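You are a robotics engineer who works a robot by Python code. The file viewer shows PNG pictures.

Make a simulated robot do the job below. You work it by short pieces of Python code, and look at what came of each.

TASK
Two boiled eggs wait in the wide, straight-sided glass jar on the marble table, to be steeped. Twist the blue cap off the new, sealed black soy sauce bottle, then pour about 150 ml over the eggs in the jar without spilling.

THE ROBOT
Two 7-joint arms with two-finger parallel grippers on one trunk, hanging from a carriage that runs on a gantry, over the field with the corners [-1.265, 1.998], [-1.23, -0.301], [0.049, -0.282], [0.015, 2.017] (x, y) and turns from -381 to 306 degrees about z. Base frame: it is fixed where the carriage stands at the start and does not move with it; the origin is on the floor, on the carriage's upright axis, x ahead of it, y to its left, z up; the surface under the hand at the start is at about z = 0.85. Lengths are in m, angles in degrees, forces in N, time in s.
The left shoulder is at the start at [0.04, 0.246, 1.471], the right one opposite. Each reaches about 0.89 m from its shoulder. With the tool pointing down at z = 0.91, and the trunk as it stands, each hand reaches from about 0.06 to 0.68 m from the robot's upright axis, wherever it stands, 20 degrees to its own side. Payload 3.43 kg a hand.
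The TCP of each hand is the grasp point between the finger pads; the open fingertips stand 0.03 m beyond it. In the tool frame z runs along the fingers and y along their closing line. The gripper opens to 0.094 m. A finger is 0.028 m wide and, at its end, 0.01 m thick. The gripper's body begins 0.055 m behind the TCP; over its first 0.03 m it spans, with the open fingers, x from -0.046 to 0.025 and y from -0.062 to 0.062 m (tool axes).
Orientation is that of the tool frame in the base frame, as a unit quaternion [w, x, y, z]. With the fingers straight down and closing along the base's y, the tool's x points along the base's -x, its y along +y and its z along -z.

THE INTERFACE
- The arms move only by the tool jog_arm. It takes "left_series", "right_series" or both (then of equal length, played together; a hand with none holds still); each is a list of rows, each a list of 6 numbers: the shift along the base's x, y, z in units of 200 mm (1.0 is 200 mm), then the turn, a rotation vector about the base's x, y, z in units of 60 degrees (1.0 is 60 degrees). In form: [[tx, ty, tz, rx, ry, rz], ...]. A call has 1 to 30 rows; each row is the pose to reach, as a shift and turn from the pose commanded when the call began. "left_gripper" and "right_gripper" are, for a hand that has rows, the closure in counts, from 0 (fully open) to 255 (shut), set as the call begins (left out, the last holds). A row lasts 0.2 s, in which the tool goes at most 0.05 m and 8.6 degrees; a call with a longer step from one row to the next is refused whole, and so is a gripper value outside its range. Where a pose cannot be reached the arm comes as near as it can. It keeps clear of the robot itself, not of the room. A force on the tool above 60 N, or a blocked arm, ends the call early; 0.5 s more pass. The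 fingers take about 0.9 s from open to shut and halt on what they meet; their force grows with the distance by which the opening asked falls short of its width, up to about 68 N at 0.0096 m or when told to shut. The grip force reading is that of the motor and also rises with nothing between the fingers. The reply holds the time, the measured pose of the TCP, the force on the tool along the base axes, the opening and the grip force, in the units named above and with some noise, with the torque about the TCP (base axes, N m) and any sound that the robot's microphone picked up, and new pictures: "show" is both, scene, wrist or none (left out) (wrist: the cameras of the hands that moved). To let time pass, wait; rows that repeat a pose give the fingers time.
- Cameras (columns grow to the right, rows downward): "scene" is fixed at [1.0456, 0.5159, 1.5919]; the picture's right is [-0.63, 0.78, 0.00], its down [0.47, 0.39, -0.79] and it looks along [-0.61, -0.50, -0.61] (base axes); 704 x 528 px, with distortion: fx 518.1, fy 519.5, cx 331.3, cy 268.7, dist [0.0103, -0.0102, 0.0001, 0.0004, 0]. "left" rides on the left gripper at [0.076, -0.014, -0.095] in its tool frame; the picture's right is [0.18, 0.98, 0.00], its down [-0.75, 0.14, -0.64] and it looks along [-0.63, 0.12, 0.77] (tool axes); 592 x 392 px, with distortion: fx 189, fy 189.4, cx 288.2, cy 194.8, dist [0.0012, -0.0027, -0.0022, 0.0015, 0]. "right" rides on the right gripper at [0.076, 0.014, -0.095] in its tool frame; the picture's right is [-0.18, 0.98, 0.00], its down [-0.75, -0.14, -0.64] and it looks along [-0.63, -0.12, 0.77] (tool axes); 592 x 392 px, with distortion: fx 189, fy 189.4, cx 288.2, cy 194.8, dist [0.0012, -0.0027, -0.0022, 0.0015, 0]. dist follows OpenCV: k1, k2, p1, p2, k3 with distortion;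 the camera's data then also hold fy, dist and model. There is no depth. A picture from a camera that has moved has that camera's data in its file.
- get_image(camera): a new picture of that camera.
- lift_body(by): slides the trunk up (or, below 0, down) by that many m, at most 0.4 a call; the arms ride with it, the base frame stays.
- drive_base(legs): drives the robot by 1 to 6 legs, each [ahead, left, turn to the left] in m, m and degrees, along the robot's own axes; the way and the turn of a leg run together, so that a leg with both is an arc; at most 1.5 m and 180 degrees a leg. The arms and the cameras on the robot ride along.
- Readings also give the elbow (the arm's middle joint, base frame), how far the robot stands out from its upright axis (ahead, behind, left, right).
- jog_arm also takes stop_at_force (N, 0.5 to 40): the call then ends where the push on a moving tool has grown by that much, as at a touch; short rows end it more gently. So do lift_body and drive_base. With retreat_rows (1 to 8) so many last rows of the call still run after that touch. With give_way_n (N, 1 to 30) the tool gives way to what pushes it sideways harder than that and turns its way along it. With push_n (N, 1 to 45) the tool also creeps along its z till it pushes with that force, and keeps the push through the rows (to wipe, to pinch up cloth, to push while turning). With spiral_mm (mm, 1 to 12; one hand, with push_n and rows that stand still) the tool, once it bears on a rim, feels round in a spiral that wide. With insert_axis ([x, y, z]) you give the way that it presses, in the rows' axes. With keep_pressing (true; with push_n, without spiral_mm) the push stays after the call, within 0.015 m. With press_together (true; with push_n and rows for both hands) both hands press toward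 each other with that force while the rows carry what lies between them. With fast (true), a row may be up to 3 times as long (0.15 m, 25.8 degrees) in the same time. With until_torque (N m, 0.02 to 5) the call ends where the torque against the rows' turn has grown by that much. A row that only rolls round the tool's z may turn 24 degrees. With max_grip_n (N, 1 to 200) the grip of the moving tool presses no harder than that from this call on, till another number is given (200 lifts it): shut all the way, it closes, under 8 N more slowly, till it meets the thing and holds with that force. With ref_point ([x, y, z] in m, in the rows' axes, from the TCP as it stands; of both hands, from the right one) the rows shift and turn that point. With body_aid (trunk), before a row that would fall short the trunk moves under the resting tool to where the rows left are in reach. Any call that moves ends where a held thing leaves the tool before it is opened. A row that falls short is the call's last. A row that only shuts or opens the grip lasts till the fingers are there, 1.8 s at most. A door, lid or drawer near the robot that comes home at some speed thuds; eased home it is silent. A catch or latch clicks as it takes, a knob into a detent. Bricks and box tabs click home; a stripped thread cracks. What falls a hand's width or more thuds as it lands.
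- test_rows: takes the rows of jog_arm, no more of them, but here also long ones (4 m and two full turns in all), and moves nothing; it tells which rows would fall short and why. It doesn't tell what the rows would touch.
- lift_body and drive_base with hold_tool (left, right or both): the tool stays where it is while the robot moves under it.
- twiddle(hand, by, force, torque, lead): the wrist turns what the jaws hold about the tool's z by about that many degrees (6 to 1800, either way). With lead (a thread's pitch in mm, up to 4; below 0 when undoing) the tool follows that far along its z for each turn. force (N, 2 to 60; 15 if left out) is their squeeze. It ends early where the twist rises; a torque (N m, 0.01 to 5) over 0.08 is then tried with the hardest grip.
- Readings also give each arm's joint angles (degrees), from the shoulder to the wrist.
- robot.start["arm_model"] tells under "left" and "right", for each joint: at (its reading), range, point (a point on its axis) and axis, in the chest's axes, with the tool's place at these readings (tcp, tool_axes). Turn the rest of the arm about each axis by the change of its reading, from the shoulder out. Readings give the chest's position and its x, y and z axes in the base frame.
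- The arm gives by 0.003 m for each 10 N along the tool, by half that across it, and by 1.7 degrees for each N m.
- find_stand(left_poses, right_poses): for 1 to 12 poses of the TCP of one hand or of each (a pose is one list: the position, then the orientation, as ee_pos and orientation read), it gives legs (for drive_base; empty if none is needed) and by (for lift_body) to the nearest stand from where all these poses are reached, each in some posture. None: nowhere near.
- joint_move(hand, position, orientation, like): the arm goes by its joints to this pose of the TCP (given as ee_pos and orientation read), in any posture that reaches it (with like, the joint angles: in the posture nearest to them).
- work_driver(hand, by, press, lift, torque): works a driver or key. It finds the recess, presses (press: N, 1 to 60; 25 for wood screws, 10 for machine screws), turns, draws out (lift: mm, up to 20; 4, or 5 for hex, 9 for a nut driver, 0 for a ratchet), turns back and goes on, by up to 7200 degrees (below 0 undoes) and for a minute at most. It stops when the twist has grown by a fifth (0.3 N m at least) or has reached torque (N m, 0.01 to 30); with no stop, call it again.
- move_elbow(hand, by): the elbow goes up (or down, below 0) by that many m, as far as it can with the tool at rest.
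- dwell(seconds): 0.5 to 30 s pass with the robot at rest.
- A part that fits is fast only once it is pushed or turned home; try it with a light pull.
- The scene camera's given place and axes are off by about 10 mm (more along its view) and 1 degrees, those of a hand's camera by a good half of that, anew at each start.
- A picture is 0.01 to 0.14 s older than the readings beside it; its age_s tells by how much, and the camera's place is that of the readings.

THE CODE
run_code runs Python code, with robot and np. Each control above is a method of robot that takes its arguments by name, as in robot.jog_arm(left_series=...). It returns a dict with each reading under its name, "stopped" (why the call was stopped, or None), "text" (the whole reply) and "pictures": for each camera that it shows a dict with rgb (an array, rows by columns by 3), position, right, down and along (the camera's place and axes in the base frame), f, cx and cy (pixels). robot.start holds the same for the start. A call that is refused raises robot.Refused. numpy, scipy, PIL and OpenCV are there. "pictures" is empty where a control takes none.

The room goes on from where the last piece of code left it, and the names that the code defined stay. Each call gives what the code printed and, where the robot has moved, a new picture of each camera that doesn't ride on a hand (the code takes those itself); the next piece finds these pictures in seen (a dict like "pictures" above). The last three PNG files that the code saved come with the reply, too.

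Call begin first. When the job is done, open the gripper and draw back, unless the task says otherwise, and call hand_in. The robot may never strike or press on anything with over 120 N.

Request:
begin()

```text
The code runs in /workdir/runs/start0.
clock: 0.0
left_ee_pos: [0.4402, 0.1438, 1.0005]
left_orientation: [0.001, 0.001, 1.0, -0.001]
left_force: [-0.3, 0.2, -0.2]
left_moment: [0.01, 0.01, 0.05]
left_opening: 0.0938
left_finger_force: 0.1
left_joint angles: [4.2, -0.1, -15.9, 99.6, 4.3, -103.7, 11.7]
left_elbow: [0.0963, 0.2365, 1.1357]
right_ee_pos: [0.5593, -0.2685, 1.0008]
right_orientation: [0.0, 0.0, 1.0, 0.0]
right_force: [-0.4, 0.3, 0.4]
right_moment: [0.0, -0.02, 0.0]
right_opening: 0.0942
right_finger_force: 0.0
right_joint angles: [22.5, 1.0, 2.3, 75.6, 0.4, -98.1, -2.9]
right_elbow: [0.2008, -0.253, 1.1721]
trunk travel left (down, up): [-0.624, 0.157]
robot x, y, heading: [-0.0, -0.0038, -0.1]
stands out: [0.606, 0.094, 0.306, 0.332]
chest position: [-0.0006, 0.0006, 1.4698]
chest axes: [[1.0, 0.0, 0.0], [0.0, 1.0, 0.0], [0.0, 0.0, 1.0]]
at 0 s; pictures: scene
```

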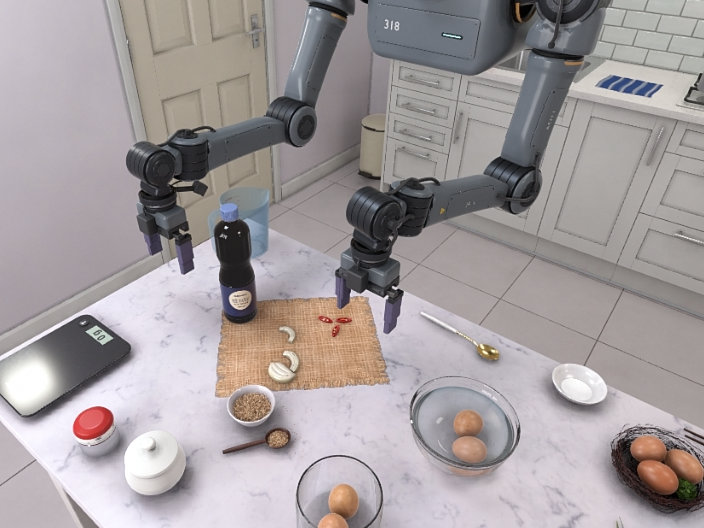

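```python
from PIL import Image
import cv2, json
print(robot.start.keys())
for k,v in robot.start.items():
    if k not in ('pictures',): print(k, v)
def save(p,name,scale=1):
    im=Image.fromarray(p['rgb'])
    if scale!=1: im=im.resize((int(im.width*scale),int(im.height*scale)),Image.LANCZOS)
    im.save(name)
P={}
for c in ['scene','left','right']:
    r=robot.get_image(camera=c)
    P[c]=r['pictures'][c]
    print({k:v for k,v in P[c].items() if k!='rgb'})
    save(P[c],c+'.png',2)
```

```text
dict_keys(['stopped', 'text', 'clock', 'left_ee_pos', 'left_orientation', 'left_force', 'left_moment', 'left_opening', 'left_finger_force', 'left_joint angles', 'left_elbow', 'right_ee_pos', 'right_orientation', 'right_force', 'right_moment', 'right_opening', 'right_finger_force', 'right_joint angles', 'right_elbow', 'trunk travel left (down, up)', 'robot x, y, heading', 'stands out', 'chest position', 'chest axes', 'pictures', 'arm_model'])
stopped None
text clock: 0.0
left_ee_pos: [0.4402, 0.1438, 1.0005]
left_orientation: [0.001, 0.001, 1.0, -0.001]
left_force: [-0.3, 0.2, -0.2]
left_moment: [0.01, 0.01, 0.05]
left_opening: 0.0938
left_finger_force: 0.1
left_joint angles: [4.2, -0.1, -15.9, 99.6, 4.3, -103.7, 11.7]
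left_elbow: [0.0963, 0.2365, 1.1357]
right_ee_pos: [0.5593, -0.2685, 1.0008]
right_orientation: [0.0, 0.0, 1.0, 0.0]
right_force: [-0.4, 0.3, 0.4]
right_moment: [0.0, -0.02, 0.0]
right_opening: 0.0942
right_finger_force: 0.0
right_joint angles: [22.5, 1.0, 2.3, 75.6, 0.4, -98.1, -2.9]
right_elbow: [0.2008, -0.253, 1.1721]
trunk travel left (down, up): [-0.624, 0.157]
robot x, y, heading: [-0.0, -0.0038, -0.1]
stands out: [0.606, 0.094, 0.306, 0.332]
chest position: [-0.0006, 0.0006, 1.4698]
chest axes: [[1.0, 0.0, 0.0], [0.0, 1.0, 0.0], [0.0, 0.0, 1.0]]
clock 0.0
left_ee_pos [0.4402, 0.1438, 1.0005]
left_orientation [0.001, 0.001, 1.0, -0.001]
left_force [-0.3, 0.2, -0.2]
left_moment [0.01, 0.01, 0.05]
left_opening 0.0938
left_finger_force 0.1
left_joint angles [4.2, -0.1, -15.9, 99.6, 4.3, -103.7, 11.7]
left_elbow [0.0963, 0.2365, 1.1357]
right_ee_pos [0.5593, -0.2685, 1.0008]
right_orientation [0.0, 0.0, 1.0, 0.0]
right_force [-0.4, 0.3, 0.4]
right_moment [0.0, -0.02, 0.0]
right_opening 0.0942
right_finger_force 0.0
right_joint angles [22.5, 1.0, 2.3, 75.6, 0.4, -98.1, -2.9]
right_elbow [0.2008, -0.253, 1.1721]
trunk travel left (down, up) [-0.624, 0.157]
robot x, y, heading [-0.0, -0.0038, -0.1]
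stands out [0.606, 0.094, 0.306, 0.332]
chest position [-0.0006, 0.0006, 1.4698]
chest axes [[1.0, 0.0, 0.0], [0.0, 1.0, 0.0], [0.0, 0.0, 1.0]]
arm_model {'left': {'at': [4.19, -0.15, -15.91, 99.57, 4.25, -103.68, 11.75], 'range': [[-66.0, 170.0], [-23.0, 147.0], [-147.0, 147.0], [2.0, 144.0], [-84.0, 84.0], [-115.0, 115.0], [-172.0, 172.0]], 'point': [[0.04, 0.1732, 0.0], [0.04, 0.2462, 0.0], [0.0474, 0.2459, -0.1013], [0.0948, 0.2367, -0.3357], [0.3662, 0.1588, -0.2993], [0.4406, 0.1434, -0.2808], [0.4406, 0.1434, -0.3358]], 'axis': [[0.0, -1.0, 0.0], [0.9973, 0.0, 0.0731], [-0.0731, 0.0026, 0.9973], [-0.2736, -0.9617, -0.0176], [-0.2316, 0.0481, 0.9716], [-0.2036, -0.979, 0.0], [-0.0001, 0.0, 1.0]], 'slides': [False, False, False, False, False, False, False], 'tcp': [0.4406, 0.1434, -0.4708], 'tool_axes': [[-1.0, 0.0, -0.0001], [0.0, 1.0, 0.0], [0.0001, 0.0, -1.0]]}, 'right': {'at': [22.51, 0.99, 2.28, 75.61, 0.41, -98.14, -2.9], 'range': [[-66.0, 170.0], [-23.0, 147.0], [-147.0, 147.0], [2.0, 144.0], [-84.0, 84.0], [-115.0, 115.0], [-172.0, 172.0]], 'point': [[0.04, -0.1732, 0.0], [0.04, -0.2462, 0.0], [0.0789, -0.2479, -0.0939], [0.1986, -0.2533, -0.3009], [0.4829, -0.2656, -0.2918], [0.5602, -0.2696, -0.2807], [0.5602, -0.2695, -0.3357]], 'axis': [[0.0, -1.0, 0.0], [-0.9238, 0.0, -0.3829], [0.3829, -0.0173, -0.9236], [-0.0434, -0.9991, 0.0007], [0.1415, -0.0069, -0.9899], [-0.0505, -0.9987, -0.0003], [0.0, 0.0003, -1.0]], 'slides': [False, False, False, False, False, False, False], 'tcp': [0.5602, -0.2695, -0.4707], 'tool_axes': [[-1.0, 0.0, 0.0], [0.0, 1.0, 0.0003], [0.0, 0.0003, -1.0]]}}
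{'position': array([1.0456, 0.5159, 1.5919]), 'right': array([-0.631 ,  0.7758,  0.    ]), 'down': array([ 0.4748,  0.3862, -0.7908]), 'along': array([-0.6135, -0.499 , -0.6121]), 'f': 518.1, 'cx': 331.3, 'cy': 268.7, 'fy': 519.5, 'dist': array([ 0.0103, -0.0102,  0.0001,  0.0004,  0.    ]), 'model': 'radial', 'age_s': 0.073}
{'position': array([0.3649, 0.1286, 1.0941]), 'right': array([-1.841e-01,  9.829e-01,  4.000e-04]), 'down': array([0.754 , 0.141 , 0.6417]), 'along': array([ 0.6307,  0.1184, -0.767 ]), 'f': 189.0, 'cx': 288.2, 'cy': 194.8, 'fy': 189.4, 'dist': array([ 0.0012, -0.0027, -0.0022,  0.0015,  0.    ]), 'model': 'radial', 'age_s': 0.035}
{'position': array([ 0.485 , -0.2532,  1.0934]), 'right': array([ 1.840e-01,  9.829e-01, -8.000e-04]), 'down': array([ 0.7539, -0.1406,  0.6418]), 'along': array([ 0.6308, -0.1187, -0.7669]), 'f': 189.0, 'cx': 288.2, 'cy': 194.8, 'fy': 189.4, 'dist': array([ 0.0012, -0.0027, -0.0022,  0.0015,  0.    ]), 'model': 'radial', 'age_s': 0.03}
at 0 s; pictures: scene.png, left.png, right.png
```

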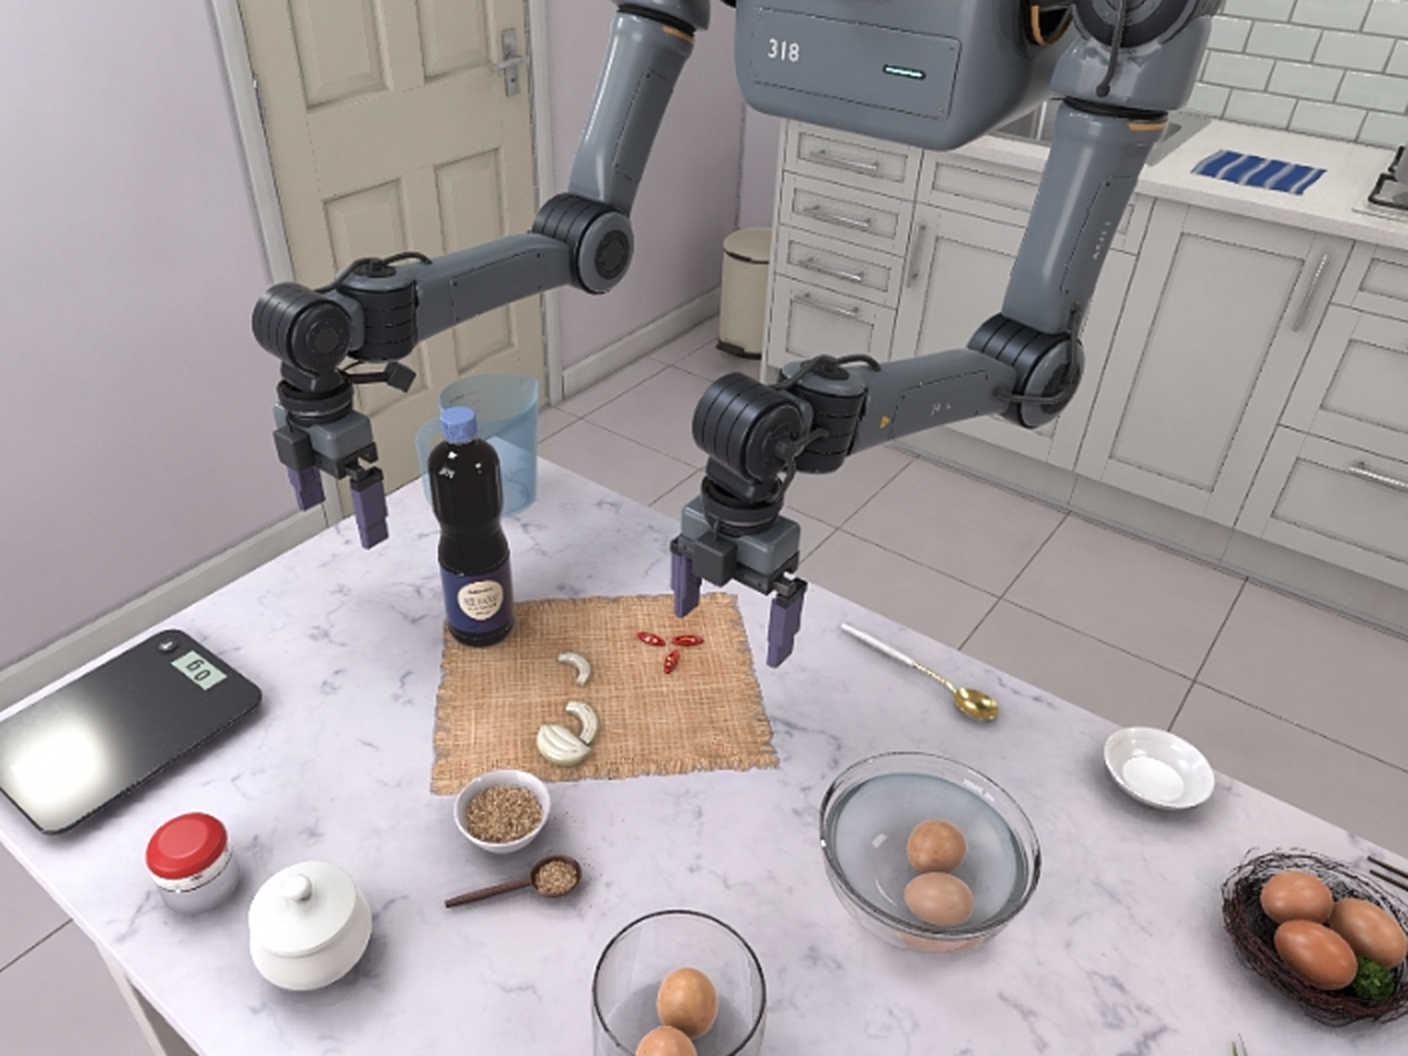

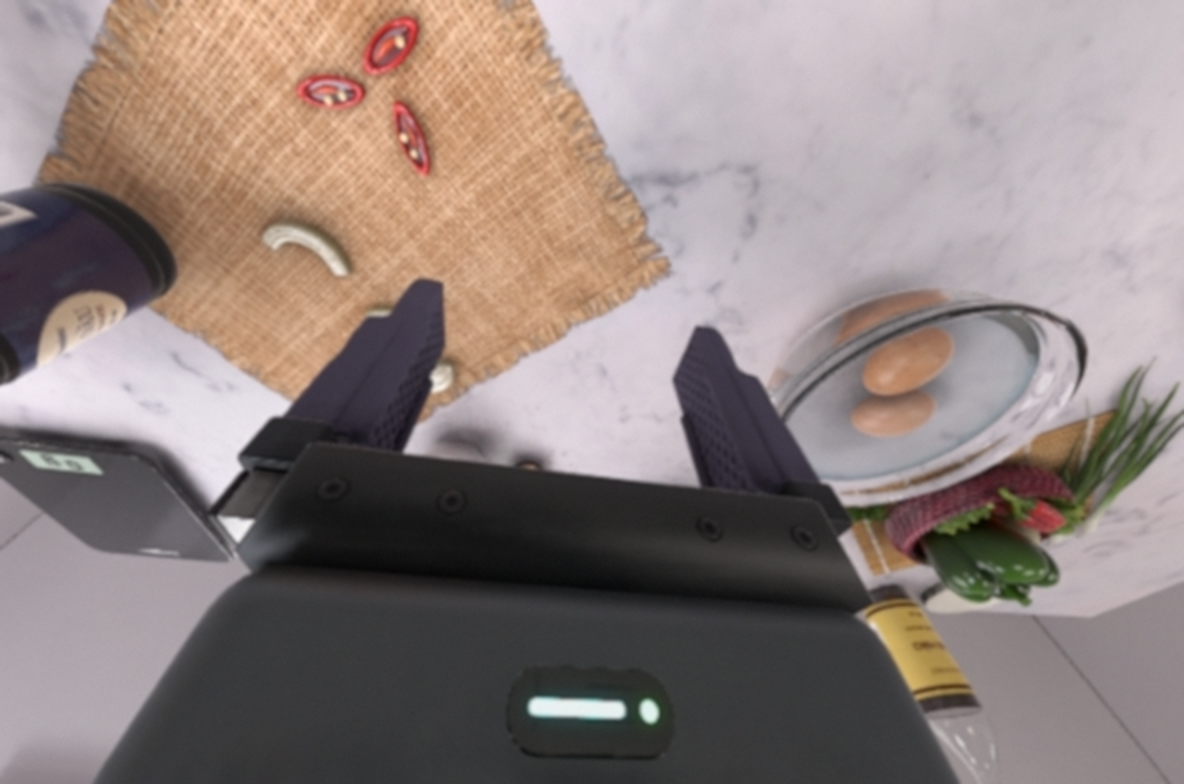

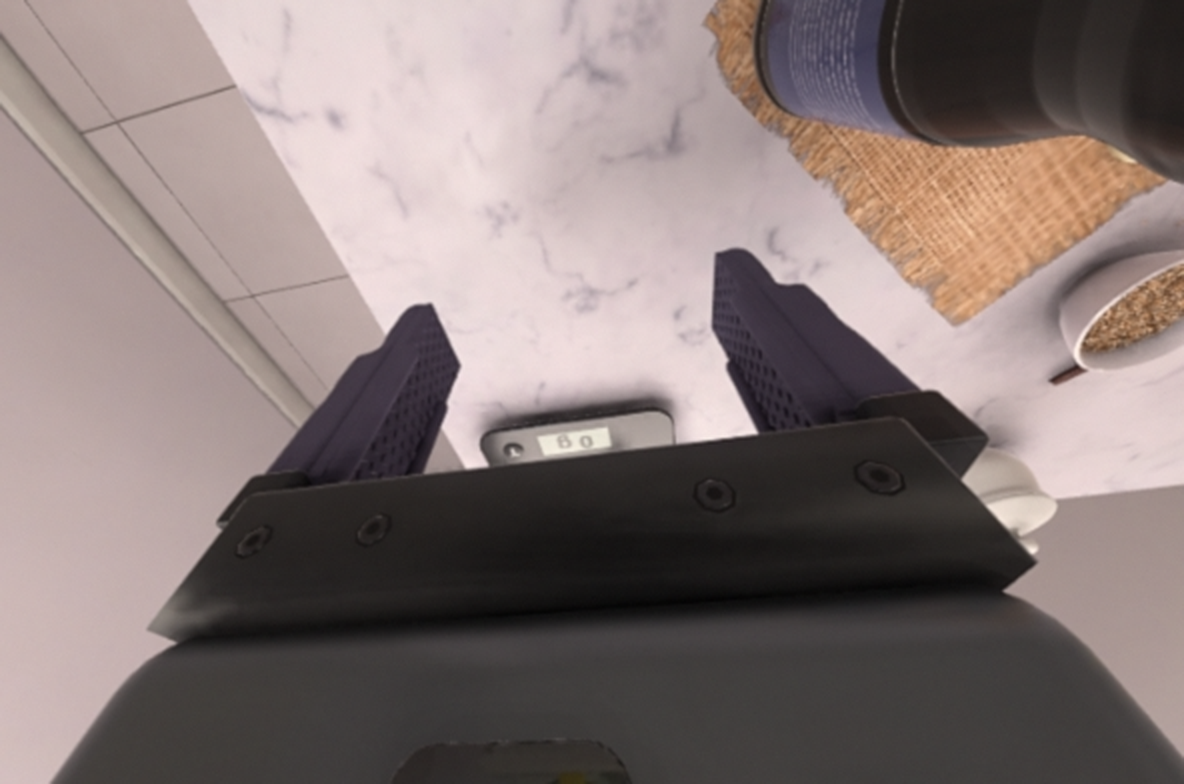

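```python
from scipy.spatial.transform import Rotation as R
def K_of(p): return np.array([[p['f'],0,p['cx']],[0,p.get('fy',p['f']),p['cy']],[0,0,1.]])
def Rc(p):
    M=np.array([p['right'],p['down'],p['along']]).T
    u,s,vt=np.linalg.svd(M); return u@vt
def ray(p,u,v):
    n=cv2.undistortPoints(np.array([[[u,v]]],float),K_of(p),np.array(p['dist'],float))[0,0]
    d=Rc(p)@np.array([n[0],n[1],1.]); return np.array(p['position'],float),d/np.linalg.norm(d)
def onz(p,u,v,z):
    o,d=ray(p,u,v); return o+d*(z-o[2])/d[2]
def proj(p,X):
    X=np.atleast_2d(np.array(X,float)); Xc=(X-np.array(p['position']))@Rc(p)
    uv,_=cv2.projectPoints(Xc,np.zeros(3),np.zeros(3),K_of(p),np.array(p['dist'],float)); return uv[:,0]
def tri(rays):
    A=np.zeros((3,3));b=np.zeros(3)
    for o,d in rays:
        M=np.eye(3)-np.outer(d,d);A+=M;b+=M@o
    X=np.linalg.solve(A,b)
    return X,[np.linalg.norm(np.cross(X-o,d)) for o,d in rays]
def crop(p,box,name,scale=4):
    im=Image.fromarray(p['rgb']).crop(box); im=im.resize((im.width*scale,im.height*scale),Image.BICUBIC); im.save(name)
S=P['scene'];L=P['left'];Rr=P['right']
np.set_printoptions(precision=4,suppress=True)
# chili pieces
for a,b in [((325,319.5),(165.5,46)),((344.5,320),(195.5,22.5)),((336,330.5),(205.5,68.5)),((388.5,382.5),(334,133))]:
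    print(tri([ray(S,*a),ray(L,*b)]))
print('mat corner',tri([ray(S,216,396),ray(Rr,477,162)]))
for n,(u,v,z) in dict(bottle=(240,311,.85),jarrim=(339.5,494,.95),jarrim2=(339.5,494,.99),scale=(65,360,.87),jug=(247,250,.85),bowl=(465,425,.92),sesame=(251,405,.88),sugar=(155,465,.9),red=(94,425,.92)).items():
    print(n,onz(S,u,v,z))
crop(S,(170,170,330,340),'c1.png',6)
crop(S,(250,430,450,528),'c2.png',6)
```

```text
(array([ 0.4028, -0.0217,  0.7989]), [np.float64(0.003172786456567439), np.float64(0.0031727864565674136)])
(array([0.3748, 0.0144, 0.7974]), [np.float64(0.005681573626399448), np.float64(0.0056815736263995205)])
(array([0.4178, 0.0244, 0.8041]), [np.float64(0.005502042550103392), np.float64(0.005502042550103341)])
(array([0.468 , 0.2038, 0.8204]), [np.float64(0.013889959367368022), np.float64(0.013889959367368076)])
mat corner (array([ 0.6981, -0.0096,  0.8416]), [np.float64(0.01913737155349956), np.float64(0.01913737155349951)])
bottle [ 0.5371 -0.1468  0.85  ]
jarrim [0.7646 0.301  0.95  ]
jarrim2 [0.7821 0.3144 0.99  ]
scale [ 0.8472 -0.2816  0.87  ]
jug [ 0.3745 -0.2966  0.85  ]
bowl [0.5447 0.371  0.92  ]
sesame [0.7056 0.0659 0.88  ]
sugar [0.8784 0.047  0.9   ]
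red [ 0.9014 -0.0676  0.92  ]
at 0 s; pictures: c1.png, c2.png
```

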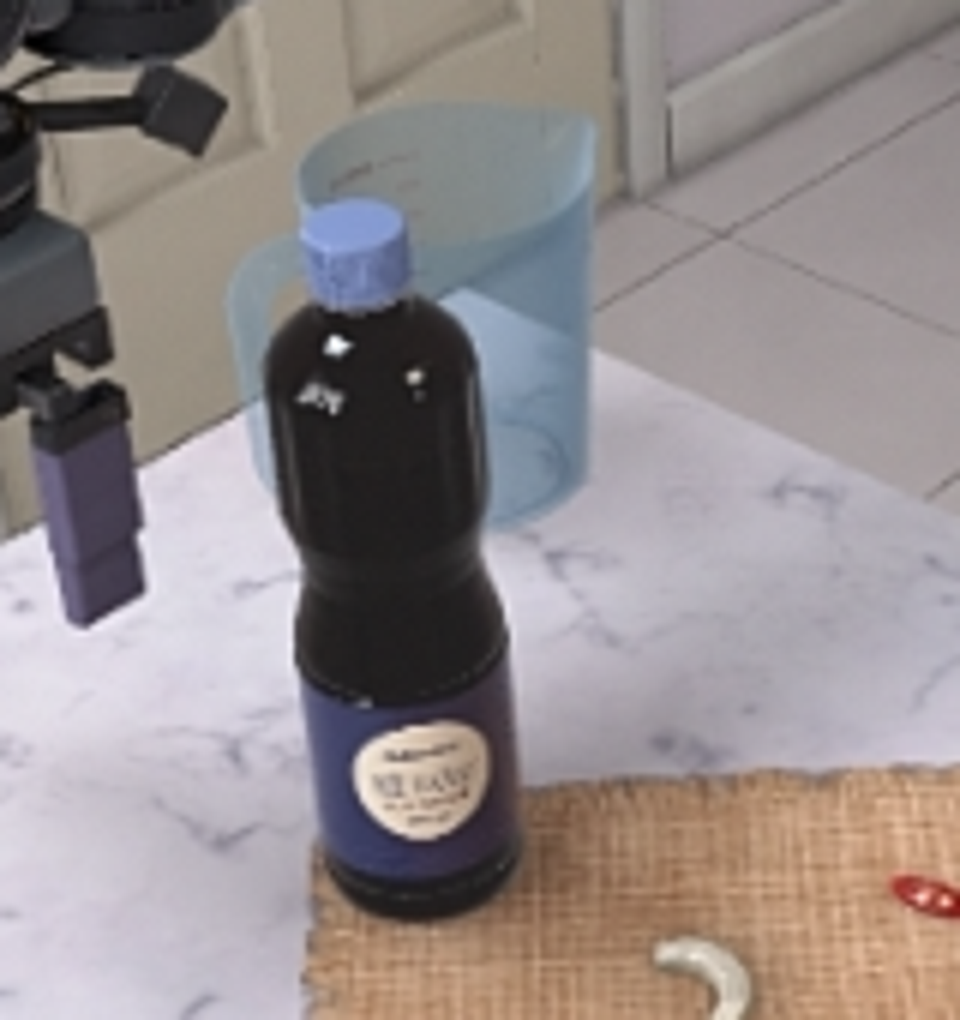

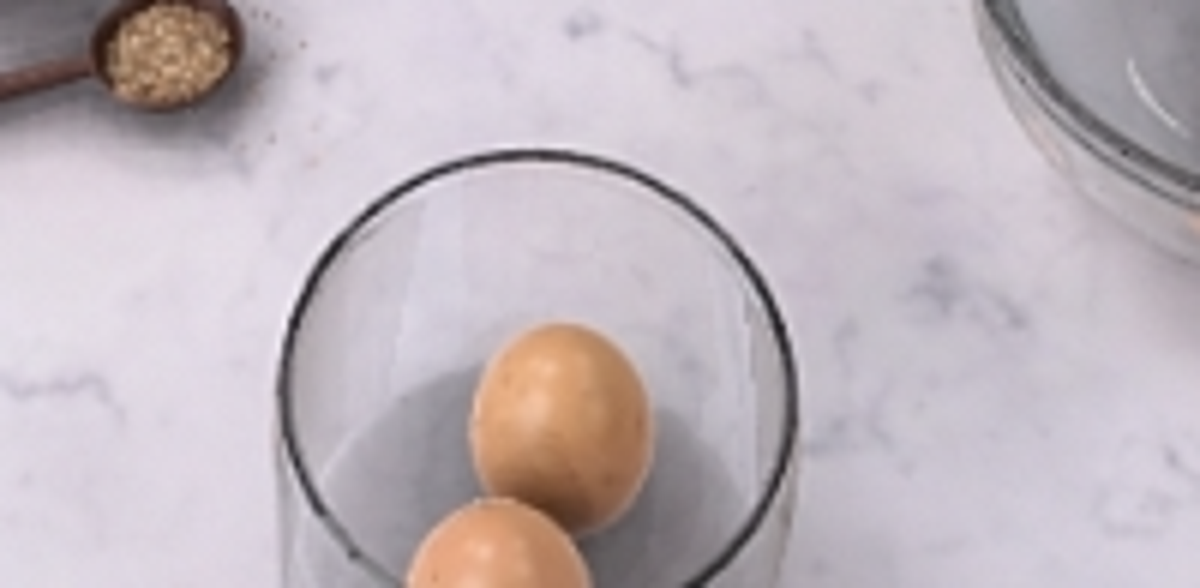

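```python
import time
def q2R(q): return R.from_quat([q[1],q[2],q[3],q[0]])
def R2q(r):
    q=r.as_quat(); return [float(q[3]),float(q[0]),float(q[1]),float(q[2])]
ST={'r':robot.start}
def pose(h,r=None):
    r=r or ST['r']; return np.array(r[h+'_ee_pos'],float),q2R(r[h+'_orientation'])
def brief(r,hs=('left','right')):
    print('t',r['clock'],'stopped',r['stopped'])
    for h in hs:
        print(' ',h,r[h+'_ee_pos'],r[h+'_orientation'],'F',r[h+'_force'],'M',r[h+'_moment'],'op',r[h+'_opening'],r[h+'_finger_force'],'J',r[h+'_joint angles'],'elb',r[h+'_elbow'])
DB=[]
def snap(cams=('left','right','scene'),tag=''):
    out={}
    for c in cams:
        r=robot.get_image(camera=c); p=dict(r['pictures'][c]); p['cam']=c; p['tag']=tag
        rr=r if 'left_ee_pos' in r else ST['r']
        p['L']=pose('left',rr); p['R']=pose('right',rr); p['idx']=len(DB)
        DB.append(p); out[c]=p
    return out
r=robot.get_image(camera='left'); print(r.keys()); print(r['text'])
o=snap()
for h in ['left','right']:
    p,Rm=pose(h)
    for s in (-1,1):
        X=p+Rm.apply([0,s*0.052,0.03]); print(h,s,proj(S,X),proj(P[h],X))
rows=[[0,0,0.15*(i+1),0,0,0] for i in range(6)]
r=robot.jog_arm(left_series=rows,right_series=rows);ST['r']=r;print(r['text'])
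o=snap()
save(o['left'],'left.png',2);save(o['right'],'right.png',2)
```

```text
dict_keys(['stopped', 'text', 'taken', 'pictures'])
taken
left -1 [[359.7933 290.2857]] [[219.5052 156.6593]]
left 1 [[407.2364 314.5764]] [[353.7397 178.3301]]
right -1 [[169.5138 238.9283]] [[221.7717 177.9467]]
right 1 [[201.5651 257.4503]] [[357.3955 156.0327]]
clock: 2.5
left_ee_pos: [0.4394, 0.1444, 1.0504]
left_orientation: [0.001, 0.001, 1.0, -0.001]
left_force: [-0.7, -0.2, 1.0]
left_moment: [0.01, 0.02, -0.01]
left_opening: 0.0938
left_finger_force: 0.1
left_joint angles: [5.1, -10.8, -2.0, 104.8, -28.2, -112.8, 29.3]
left_elbow: [0.1007, 0.1811, 1.1421]
left hand out of reach, approached as far as the arm can: row 2 (row 2: the arm would meet the robot's body; short by 0.01 m and 0.0 degrees)
right_ee_pos: [0.5615, -0.2686, 1.0498]
right_orientation: [0.0, 0.0, 1.0, 0.001]
right_force: [-1.0, -0.3, -0.7]
right_moment: [0.0, -0.01, 0.02]
right_opening: 0.0942
right_finger_force: 0.1
right_joint angles: [26.5, -4.0, 16.1, 78.8, -38.5, -107.1, 24.4]
right_elbow: [0.2192, -0.2323, 1.1812]
right hand out of reach, approached as far as the arm can: row 2 (row 2: the arm would meet the robot's body; short by 0.01 m and 0.0 degrees)
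left joints allow a turn about the tool's z of: [0.0, -180.0]
right joints allow a turn about the tool's z of: [230.0, 0.0]
trunk travel left (down, up): [-0.624, 0.157]
robot x, y, heading: [-0.0, -0.0038, -0.1]
stands out: [0.611, 0.094, 0.313, 0.354]
chest position: [-0.0007, 0.0006, 1.4698]
chest axes: [[1.0, 0.0, -0.0001], [0.0, 1.0, 0.0], [0.0001, 0.0, 1.0]]
at 2 s; pictures: scene, left.png, right.png
```

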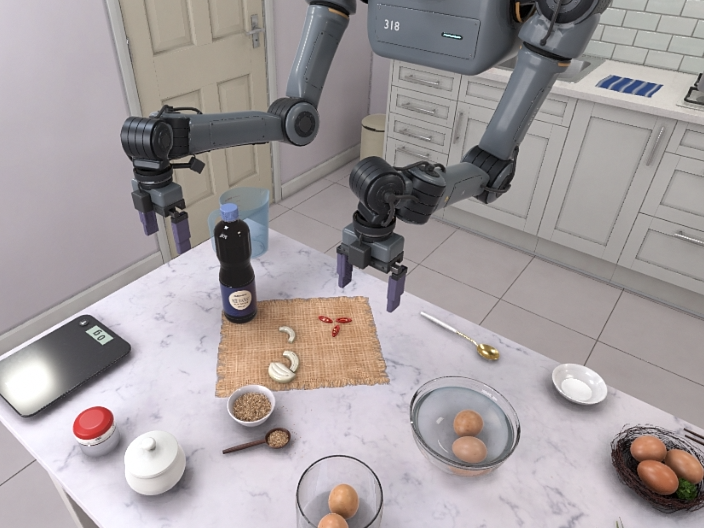

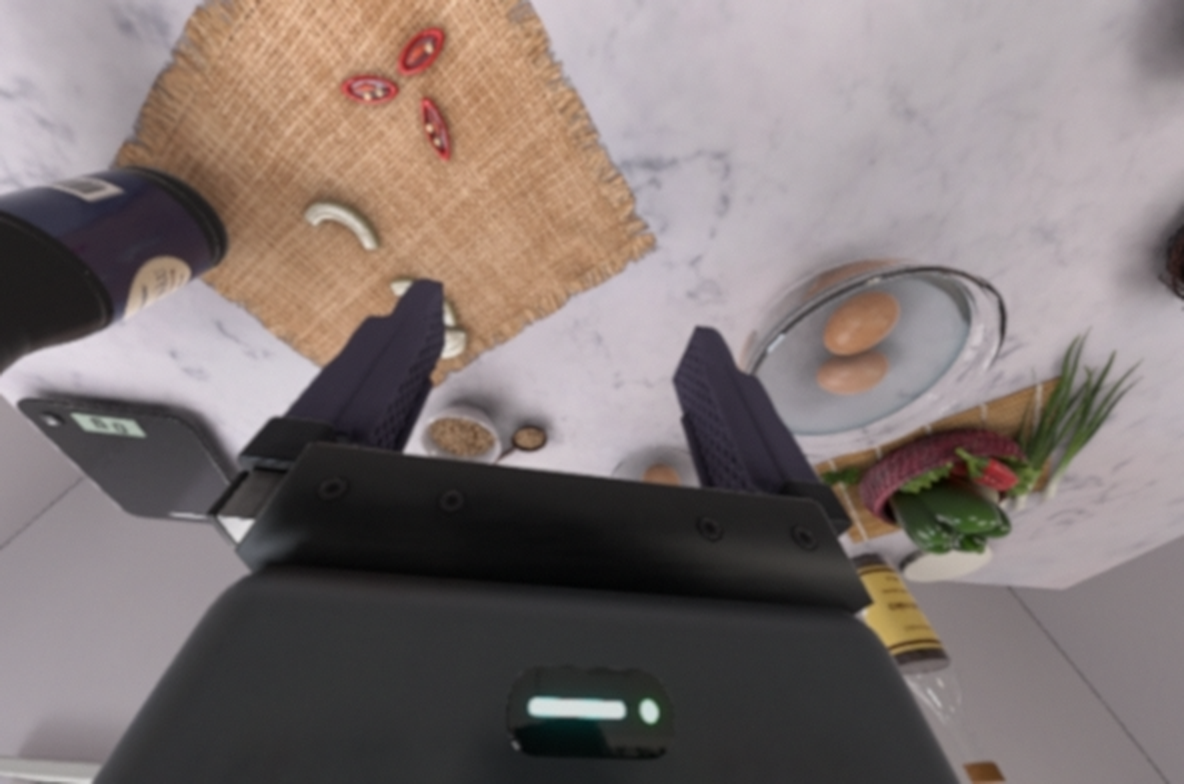

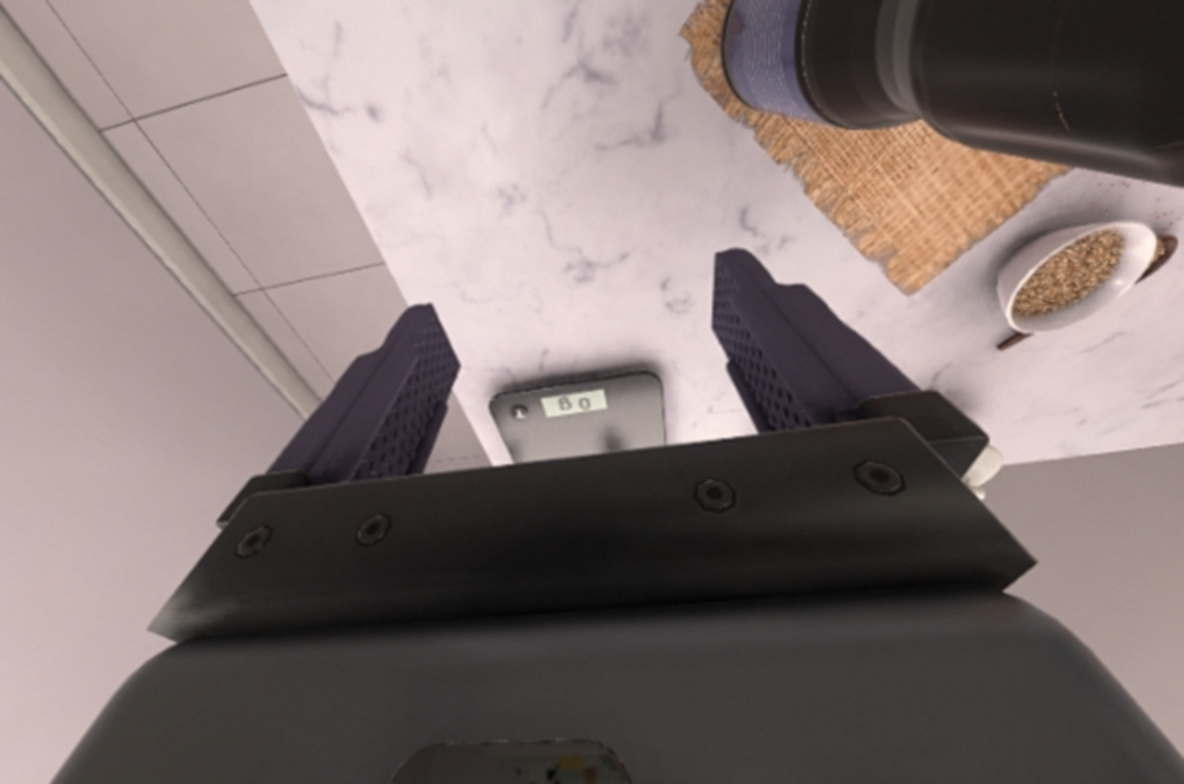

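```python
def do(name,**kw):
    r=getattr(robot,name)(**kw)
    if 'left_ee_pos' in r: ST['r']=r
    return r
r=do('lift_body',by=0.07);o=snap()
r=do('lift_body',by=0.08);print(r['text'])
o=snap()
save(o['left'],'left.png',2);save(o['right'],'right.png',2)
```

```text
clock: 5.4
left_ee_pos: [0.4403, 0.1442, 1.2002]
left_orientation: [0.001, 0.001, 1.0, -0.001]
left_force: [0.0, -0.2, 0.7]
left_moment: [0.01, 0.02, 0.0]
left_opening: 0.0938
left_finger_force: 0.0
left_joint angles: [5.2, -10.8, -1.8, 104.6, -28.6, -112.7, 29.5]
left_elbow: [0.1014, 0.1826, 1.2933]
right_ee_pos: [0.5601, -0.2688, 1.1997]
right_orientation: [0.0, 0.0, 1.0, 0.0]
right_force: [0.1, -0.1, 0.7]
right_moment: [-0.02, 0.0, -0.01]
right_opening: 0.0942
right_finger_force: 0.1
right_joint angles: [27.1, -4.4, 17.4, 78.0, -42.3, -107.4, 27.2]
right_elbow: [0.2211, -0.2296, 1.3344]
trunk travel left (down, up): [-0.774, 0.007]
robot x, y, heading: [-0.0, -0.0038, -0.1]
stands out: [0.612, 0.094, 0.313, 0.359]
chest position: [0.0001, -0.0002, 1.621]
chest axes: [[1.0, 0.0, -0.0001], [0.0, 1.0, 0.0], [0.0001, 0.0, 1.0]]
at 5 s; pictures: scene, left.png, right.png
```

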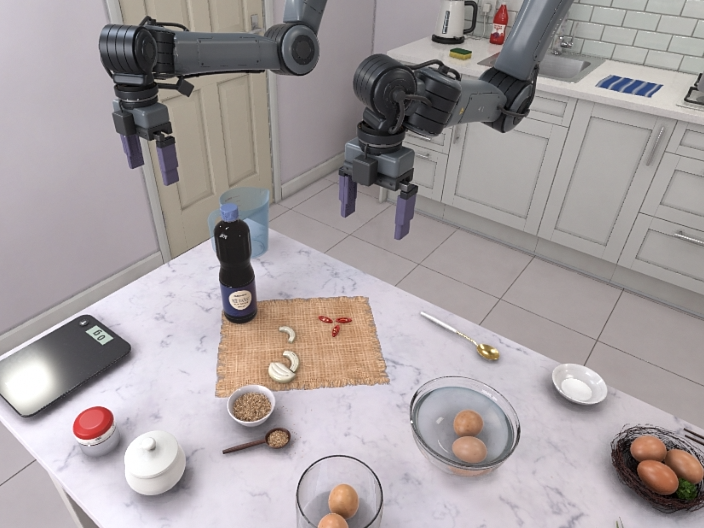

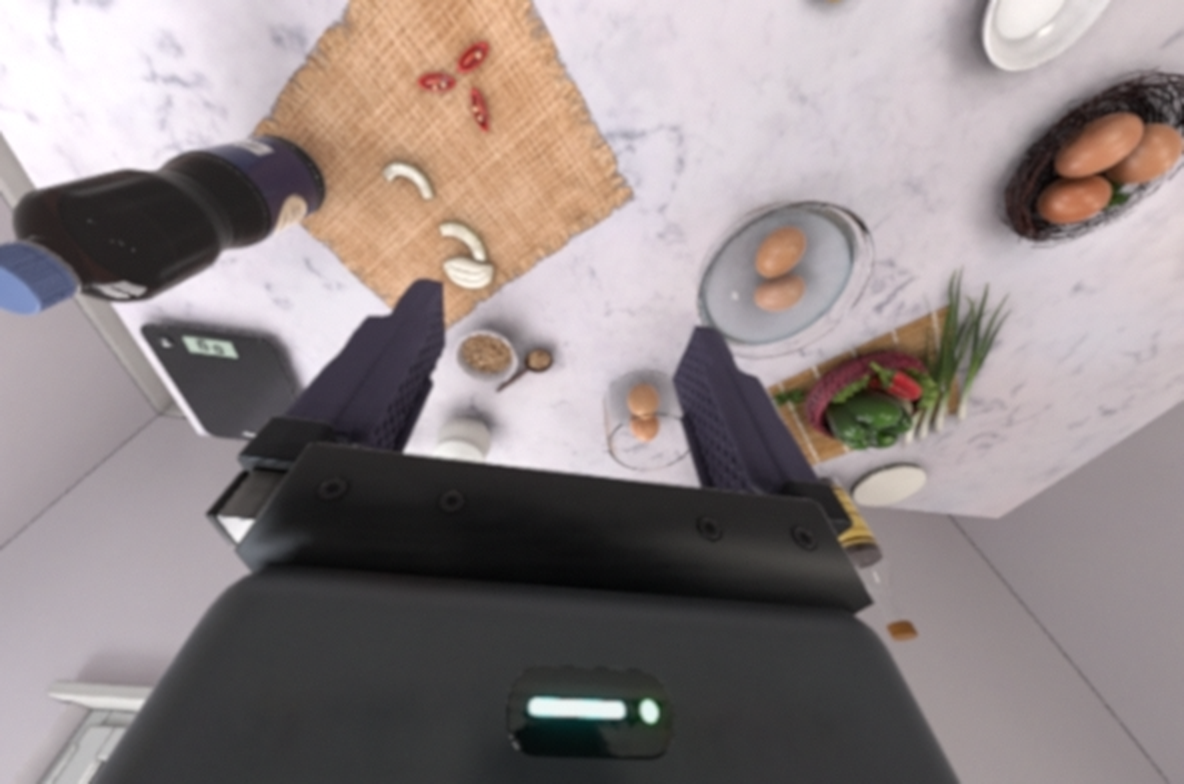

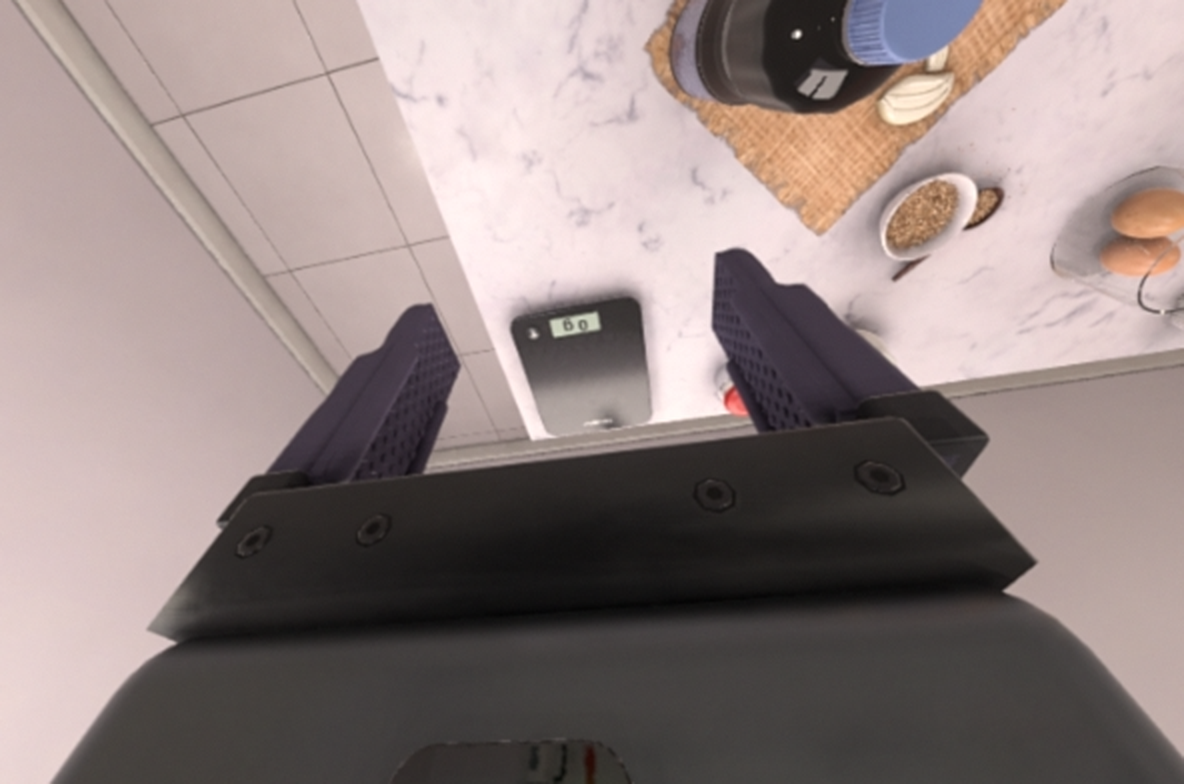

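```python
DOWN=R.from_quat([0,1,0,0])
def rz(a): return R.from_euler('z',a,degrees=True)
def ry(a): return R.from_euler('y',a,degrees=True)
def rx(a): return R.from_euler('x',a,degrees=True)
def mkrows(p0,R0,p1,R1,n):
    rv=(R1*R0.inv()).as_rotvec(degrees=True); d=np.array(p1)-p0
    return [list(map(float,np.r_[d*(i+1)/n/0.2,rv*(i+1)/n/60])) for i in range(n)]
def nrows(p0,R0,p1,R1,step,astep):
    return int(max(1,np.ceil(np.linalg.norm(np.array(p1)-p0)/step),np.ceil(np.degrees((R1*R0.inv()).magnitude())/astep)))
def warn(r):
    for l in r['text'].split('\n'):
        if any(w in l for w in ['reach','short','sound','heard','stop','left the','slip','microphone','click','thud']): print('  !!',l)
def goto(left=None,right=None,step=0.03,astep=6,test=False,hold=0,**kw):
    T={}
    if left is not None: T['left']=left
    if right is not None: T['right']=right
    cur={h:pose(h) for h in T}
    T={h:(cur[h][0] if T[h][0] is None else np.array(T[h][0],float),cur[h][1] if T[h][1] is None else T[h][1]) for h in T}
    n=max(nrows(*cur[h],*T[h],step,astep) for h in T)
    n=min(n,30-hold)
    a={h+'_series':mkrows(*cur[h],*T[h],n) for h in T}
    for k in a: a[k]+= [a[k][-1]]*hold
    if test:
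        r=robot.test_rows(**a); print(r['text']); return r
    r=do('jog_arm',**a,**kw); warn(r)
    if r['stopped']: print('STOPPED',r['stopped'])
    return r
seq=[(([0.50,0.20,1.17],rz(0)*ry(15)*DOWN),([0.48,-0.28,1.19],rz(0)*ry(10)*DOWN)),
     (([0.56,0.26,1.15],rz(-35)*DOWN),([0.46,-0.26,1.19],rz(35)*DOWN)),
     (([0.56,0.22,1.15],rz(35)*DOWN),([0.50,-0.20,1.19],rz(65)*DOWN)),
     (([0.50,0.10,1.17],rz(-70)*DOWN),([0.42,-0.20,1.19],rz(0)*DOWN)),
    ]
for a,b in seq:
    r=goto(a,b);brief(r);o=snap()
def sheet(ps,name,cols=2,scale=1):
    ims=[p['rgb'] for p in ps]; h=max(i.shape[0] for i in ims); w=max(i.shape[1] for i in ims)
    rows=(len(ims)+cols-1)//cols; A=np.zeros((rows*h,cols*w,3),np.uint8)
    for i,im in enumerate(ims): A[i//cols*h:i//cols*h+im.shape[0],i%cols*w:i%cols*w+im.shape[1]]=im
    im=Image.fromarray(A)
    if scale!=1: im=im.resize((int(im.width*scale),int(im.height*scale)),Image.LANCZOS)
    im.save(name)
sheet([p for p in DB[-12:] if p['cam']!='scene'],'s.png')
```

```text
!! left hand out of reach, approached as far as the arm can: row 1 (row 1: the arm would meet the robot's body; short by 0.029 m and 5.0 degrees)
  !! right hand out of reach, approached as far as the arm can: row 1 (row 1: the arm would meet the robot's body; short by 0.027 m and 3.0 degrees)
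t 5.7 stopped None
  left [0.4405, 0.1441, 1.2007] [0.001, 0.001, 1.0, -0.001] F [-0.2, -0.4, 0.3] M [0.03, 0.02, -0.01] op 0.0938 0.0 J [5.2, -10.9, -1.8, 104.6, -28.5, -112.8, 29.5] elb [0.1011, 0.1825, 1.2929]
  right [0.5603, -0.2686, 1.1998] [0.0, 0.0, 1.0, 0.0] F [0.5, 0.3, 0.0] M [-0.04, 0.0, -0.03] op 0.0942 0.2 J [27.1, -4.4, 17.4, 78.0, -42.3, -107.4, 27.2] elb [0.2211, -0.2296, 1.3344]
  !! left hand out of reach, approached as far as the arm can: row 1 (row 1: the arm would meet the robot's body; short by 0.029 m and 6.0 degrees)
  !! right hand out of reach, approached as far as the arm can: row 1 (row 1: the arm would meet the robot's body; short by 0.017 m and 6.0 degrees)
t 6.0 stopped None
  left [0.4412, 0.1447, 1.2008] [0.001, 0.001, 1.0, -0.001] F [-0.5, -0.5, 0.3] M [0.02, 0.03, -0.01] op 0.0938 0.0 J [5.2, -10.9, -1.8, 104.6, -28.5, -112.8, 29.5] elb [0.1011, 0.1825, 1.2929]
  right [0.5604, -0.2686, 1.1999] [0.0, 0.0, 1.0, 0.0] F [-0.3, 0.0, 0.5] M [0.01, 0.03, -0.04] op 0.0942 0.1 J [27.1, -4.4, 17.4, 78.0, -42.3, -107.4, 27.2] elb [0.2211, -0.2296, 1.3344]
  !! right hand out of reach, approached as far as the arm can: row 1 (row 1: the arm would meet the robot's body; short by 0.009 m and 6.0 degrees)
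t 6.7 stopped None
  left [0.4521, 0.1516, 1.1962] [-0.001, -0.026, 1.0, 0.001] F [-1.0, -0.2, 0.3] M [-0.03, -0.01, -0.01] op 0.0938 0.0 J [6.8, -10.1, -1.1, 102.5, -27.3, -111.8, 31.0] elb [0.1098, 0.1854, 1.2936]
  right [0.5602, -0.2687, 1.1999] [0.0, 0.0, 1.0, 0.0] F [0.1, 0.2, 0.1] M [0.01, 0.02, 0.01] op 0.0942 0.1 J [27.1, -4.4, 17.4, 78.0, -42.3, -107.4, 27.2] elb [0.2211, -0.2296, 1.3344]
  !! right hand out of reach, approached as far as the arm can: row 1 (row 1: the arm would meet the robot's body; short by 0.011 m and 0.0 degrees)
t 7.3 stopped None
  left [0.4545, 0.1489, 1.1943] [-0.001, 0.007, 1.0, -0.001] F [0.2, 0.0, -0.2] M [0.0, -0.01, 0.01] op 0.0938 0.1 J [7.2, -10.3, -1.1, 101.5, -28.5, -111.5, 28.3] elb [0.1105, 0.1825, 1.2924]
  right [0.559, -0.2688, 1.1993] [0.0, 0.0, 1.0, 0.0] F [-0.4, 0.0, 0.4] M [-0.01, -0.02, 0.01] op 0.0942 0.0 J [27.0, -4.5, 17.4, 78.2, -42.3, -107.5, 27.2] elb [0.2201, -0.2301, 1.331]
at 7 s; pictures: scene, s.png
```

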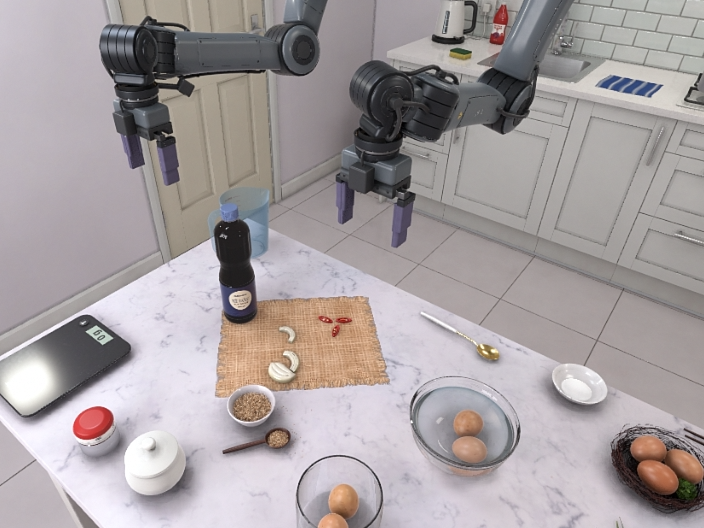

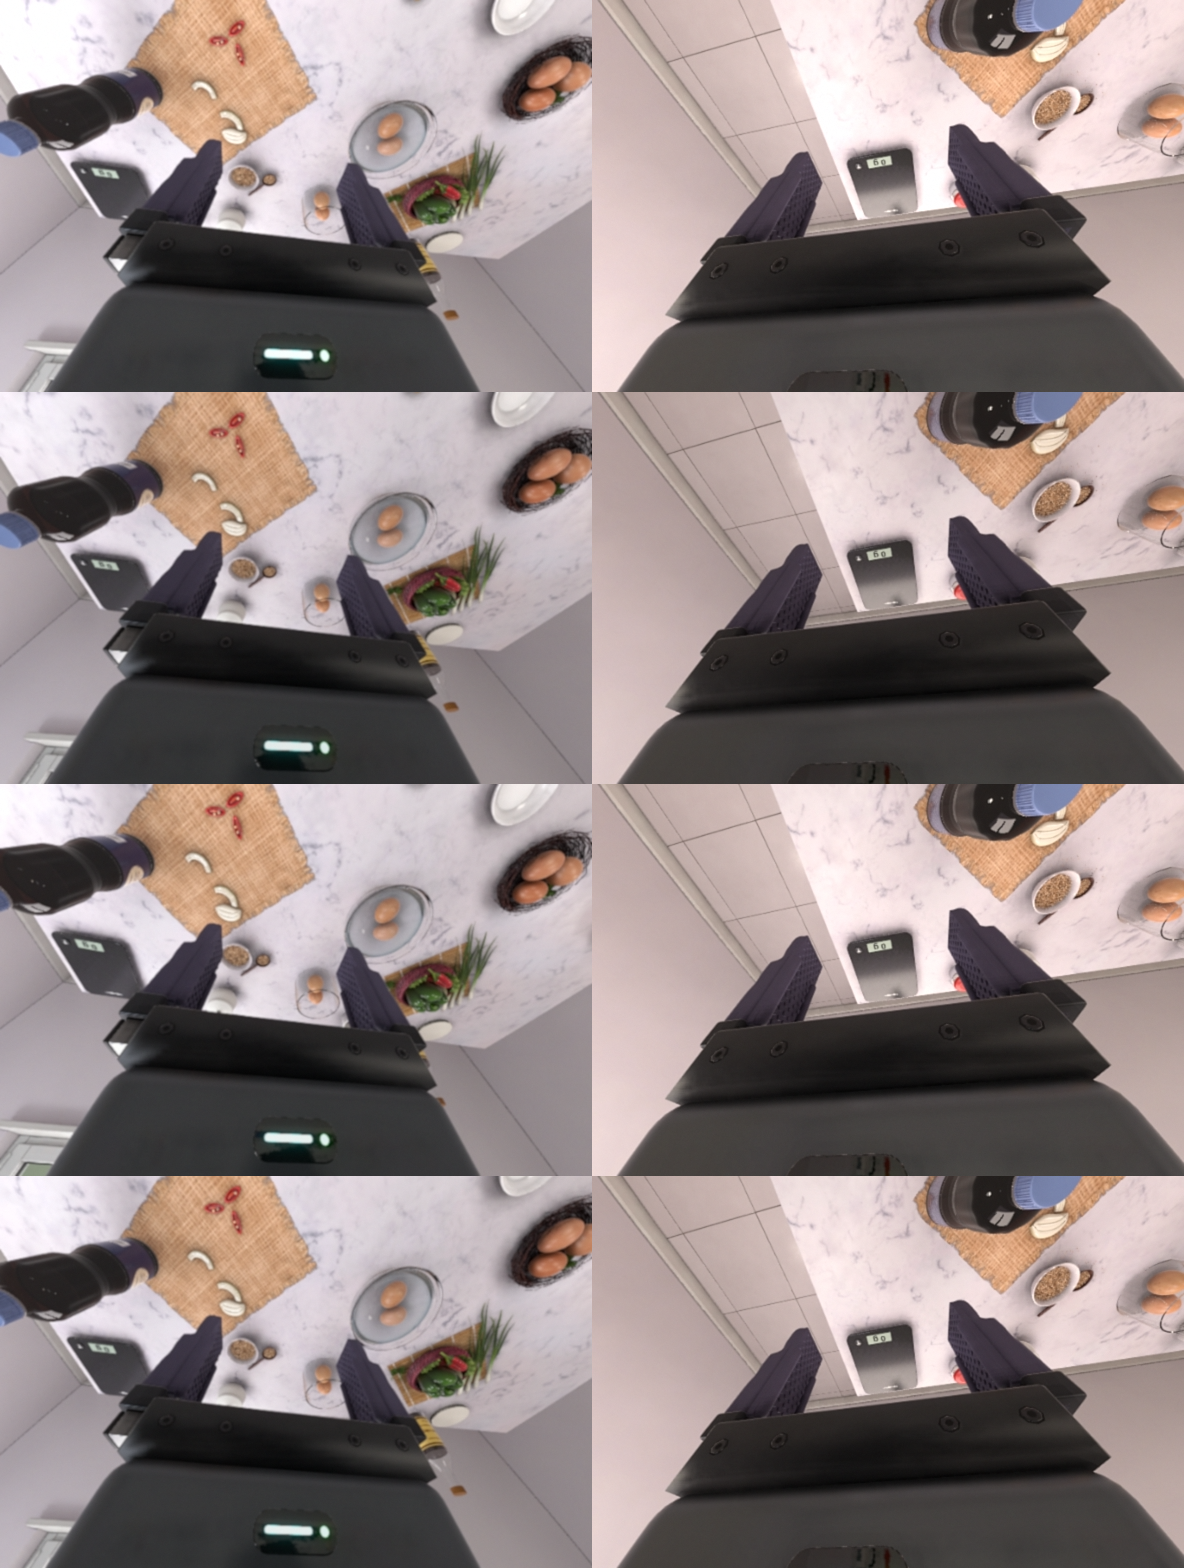

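```python
r=do('move_elbow',hand='left',by=0.15);print(r['text'])
r=do('move_elbow',hand='right',by=0.12);print(r['text'])
```

```text
clock: 7.7
left_ee_pos: [0.4545, 0.1487, 1.1944]
left_orientation: [0.0, 0.006, 1.0, 0.0]
left_force: [0.4, 0.3, -0.3]
left_moment: [0.01, -0.01, -0.01]
left_opening: 0.0938
left_finger_force: 0.0
left_joint angles: [7.2, -10.3, -1.1, 101.5, -28.4, -111.5, 28.4]
left_elbow: [0.1105, 0.1825, 1.2924]
left hand out of reach, approached as far as the arm can: row 1
right_ee_pos: [0.559, -0.2689, 1.1994]
right_orientation: [0.0, 0.0, 1.0, 0.0]
right_force: [0.1, -0.4, 0.9]
right_moment: [0.0, 0.03, 0.02]
right_opening: 0.0942
right_finger_force: 0.1
right_joint angles: [27.0, -4.5, 17.4, 78.2, -42.3, -107.5, 27.2]
right_elbow: [0.2201, -0.2301, 1.331]
trunk travel left (down, up): [-0.774, 0.007]
robot x, y, heading: [-0.0, -0.0038, -0.1]
stands out: [0.612, 0.094, 0.313, 0.358]
chest position: [0.0001, -0.0002, 1.621]
chest axes: [[1.0, 0.0, 0.0], [0.0, 1.0, 0.0], [0.0, 0.0, 1.0]]
clock: 8.8
left_ee_pos: [0.4546, 0.1488, 1.1946]
left_orientation: [0.0, 0.006, 1.0, 0.0]
left_force: [0.9, 0.5, 1.1]
left_moment: [0.03, 0.0, 0.01]
left_opening: 0.0938
left_finger_force: 0.0
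left_joint angles: [7.2, -10.3, -1.1, 101.6, -28.4, -111.6, 28.4]
left_elbow: [0.1105, 0.1825, 1.2924]
right_ee_pos: [0.5585, -0.2683, 1.1995]
right_orientation: [0.002, -0.001, 1.0, 0.0]
right_force: [0.2, -0.1, -0.7]
right_moment: [-0.04, -0.01, 0.02]
right_opening: 0.0942
right_finger_force: 0.0
right_joint angles: [34.4, -8.6, 31.6, 69.3, -76.1, -114.3, 51.5]
right_elbow: [0.2532, -0.2126, 1.354]
right hand out of reach, approached as far as the arm can: row 1
trunk travel left (down, up): [-0.774, 0.007]
robot x, y, heading: [-0.0, -0.0038, -0.1]
stands out: [0.613, 0.094, 0.313, 0.387]
chest position: [0.0002, -0.0002, 1.6207]
chest axes: [[1.0, 0.0, 0.0002], [0.0, 1.0, 0.0], [-0.0002, 0.0, 1.0]]
at 9 s; pictures: scene
```

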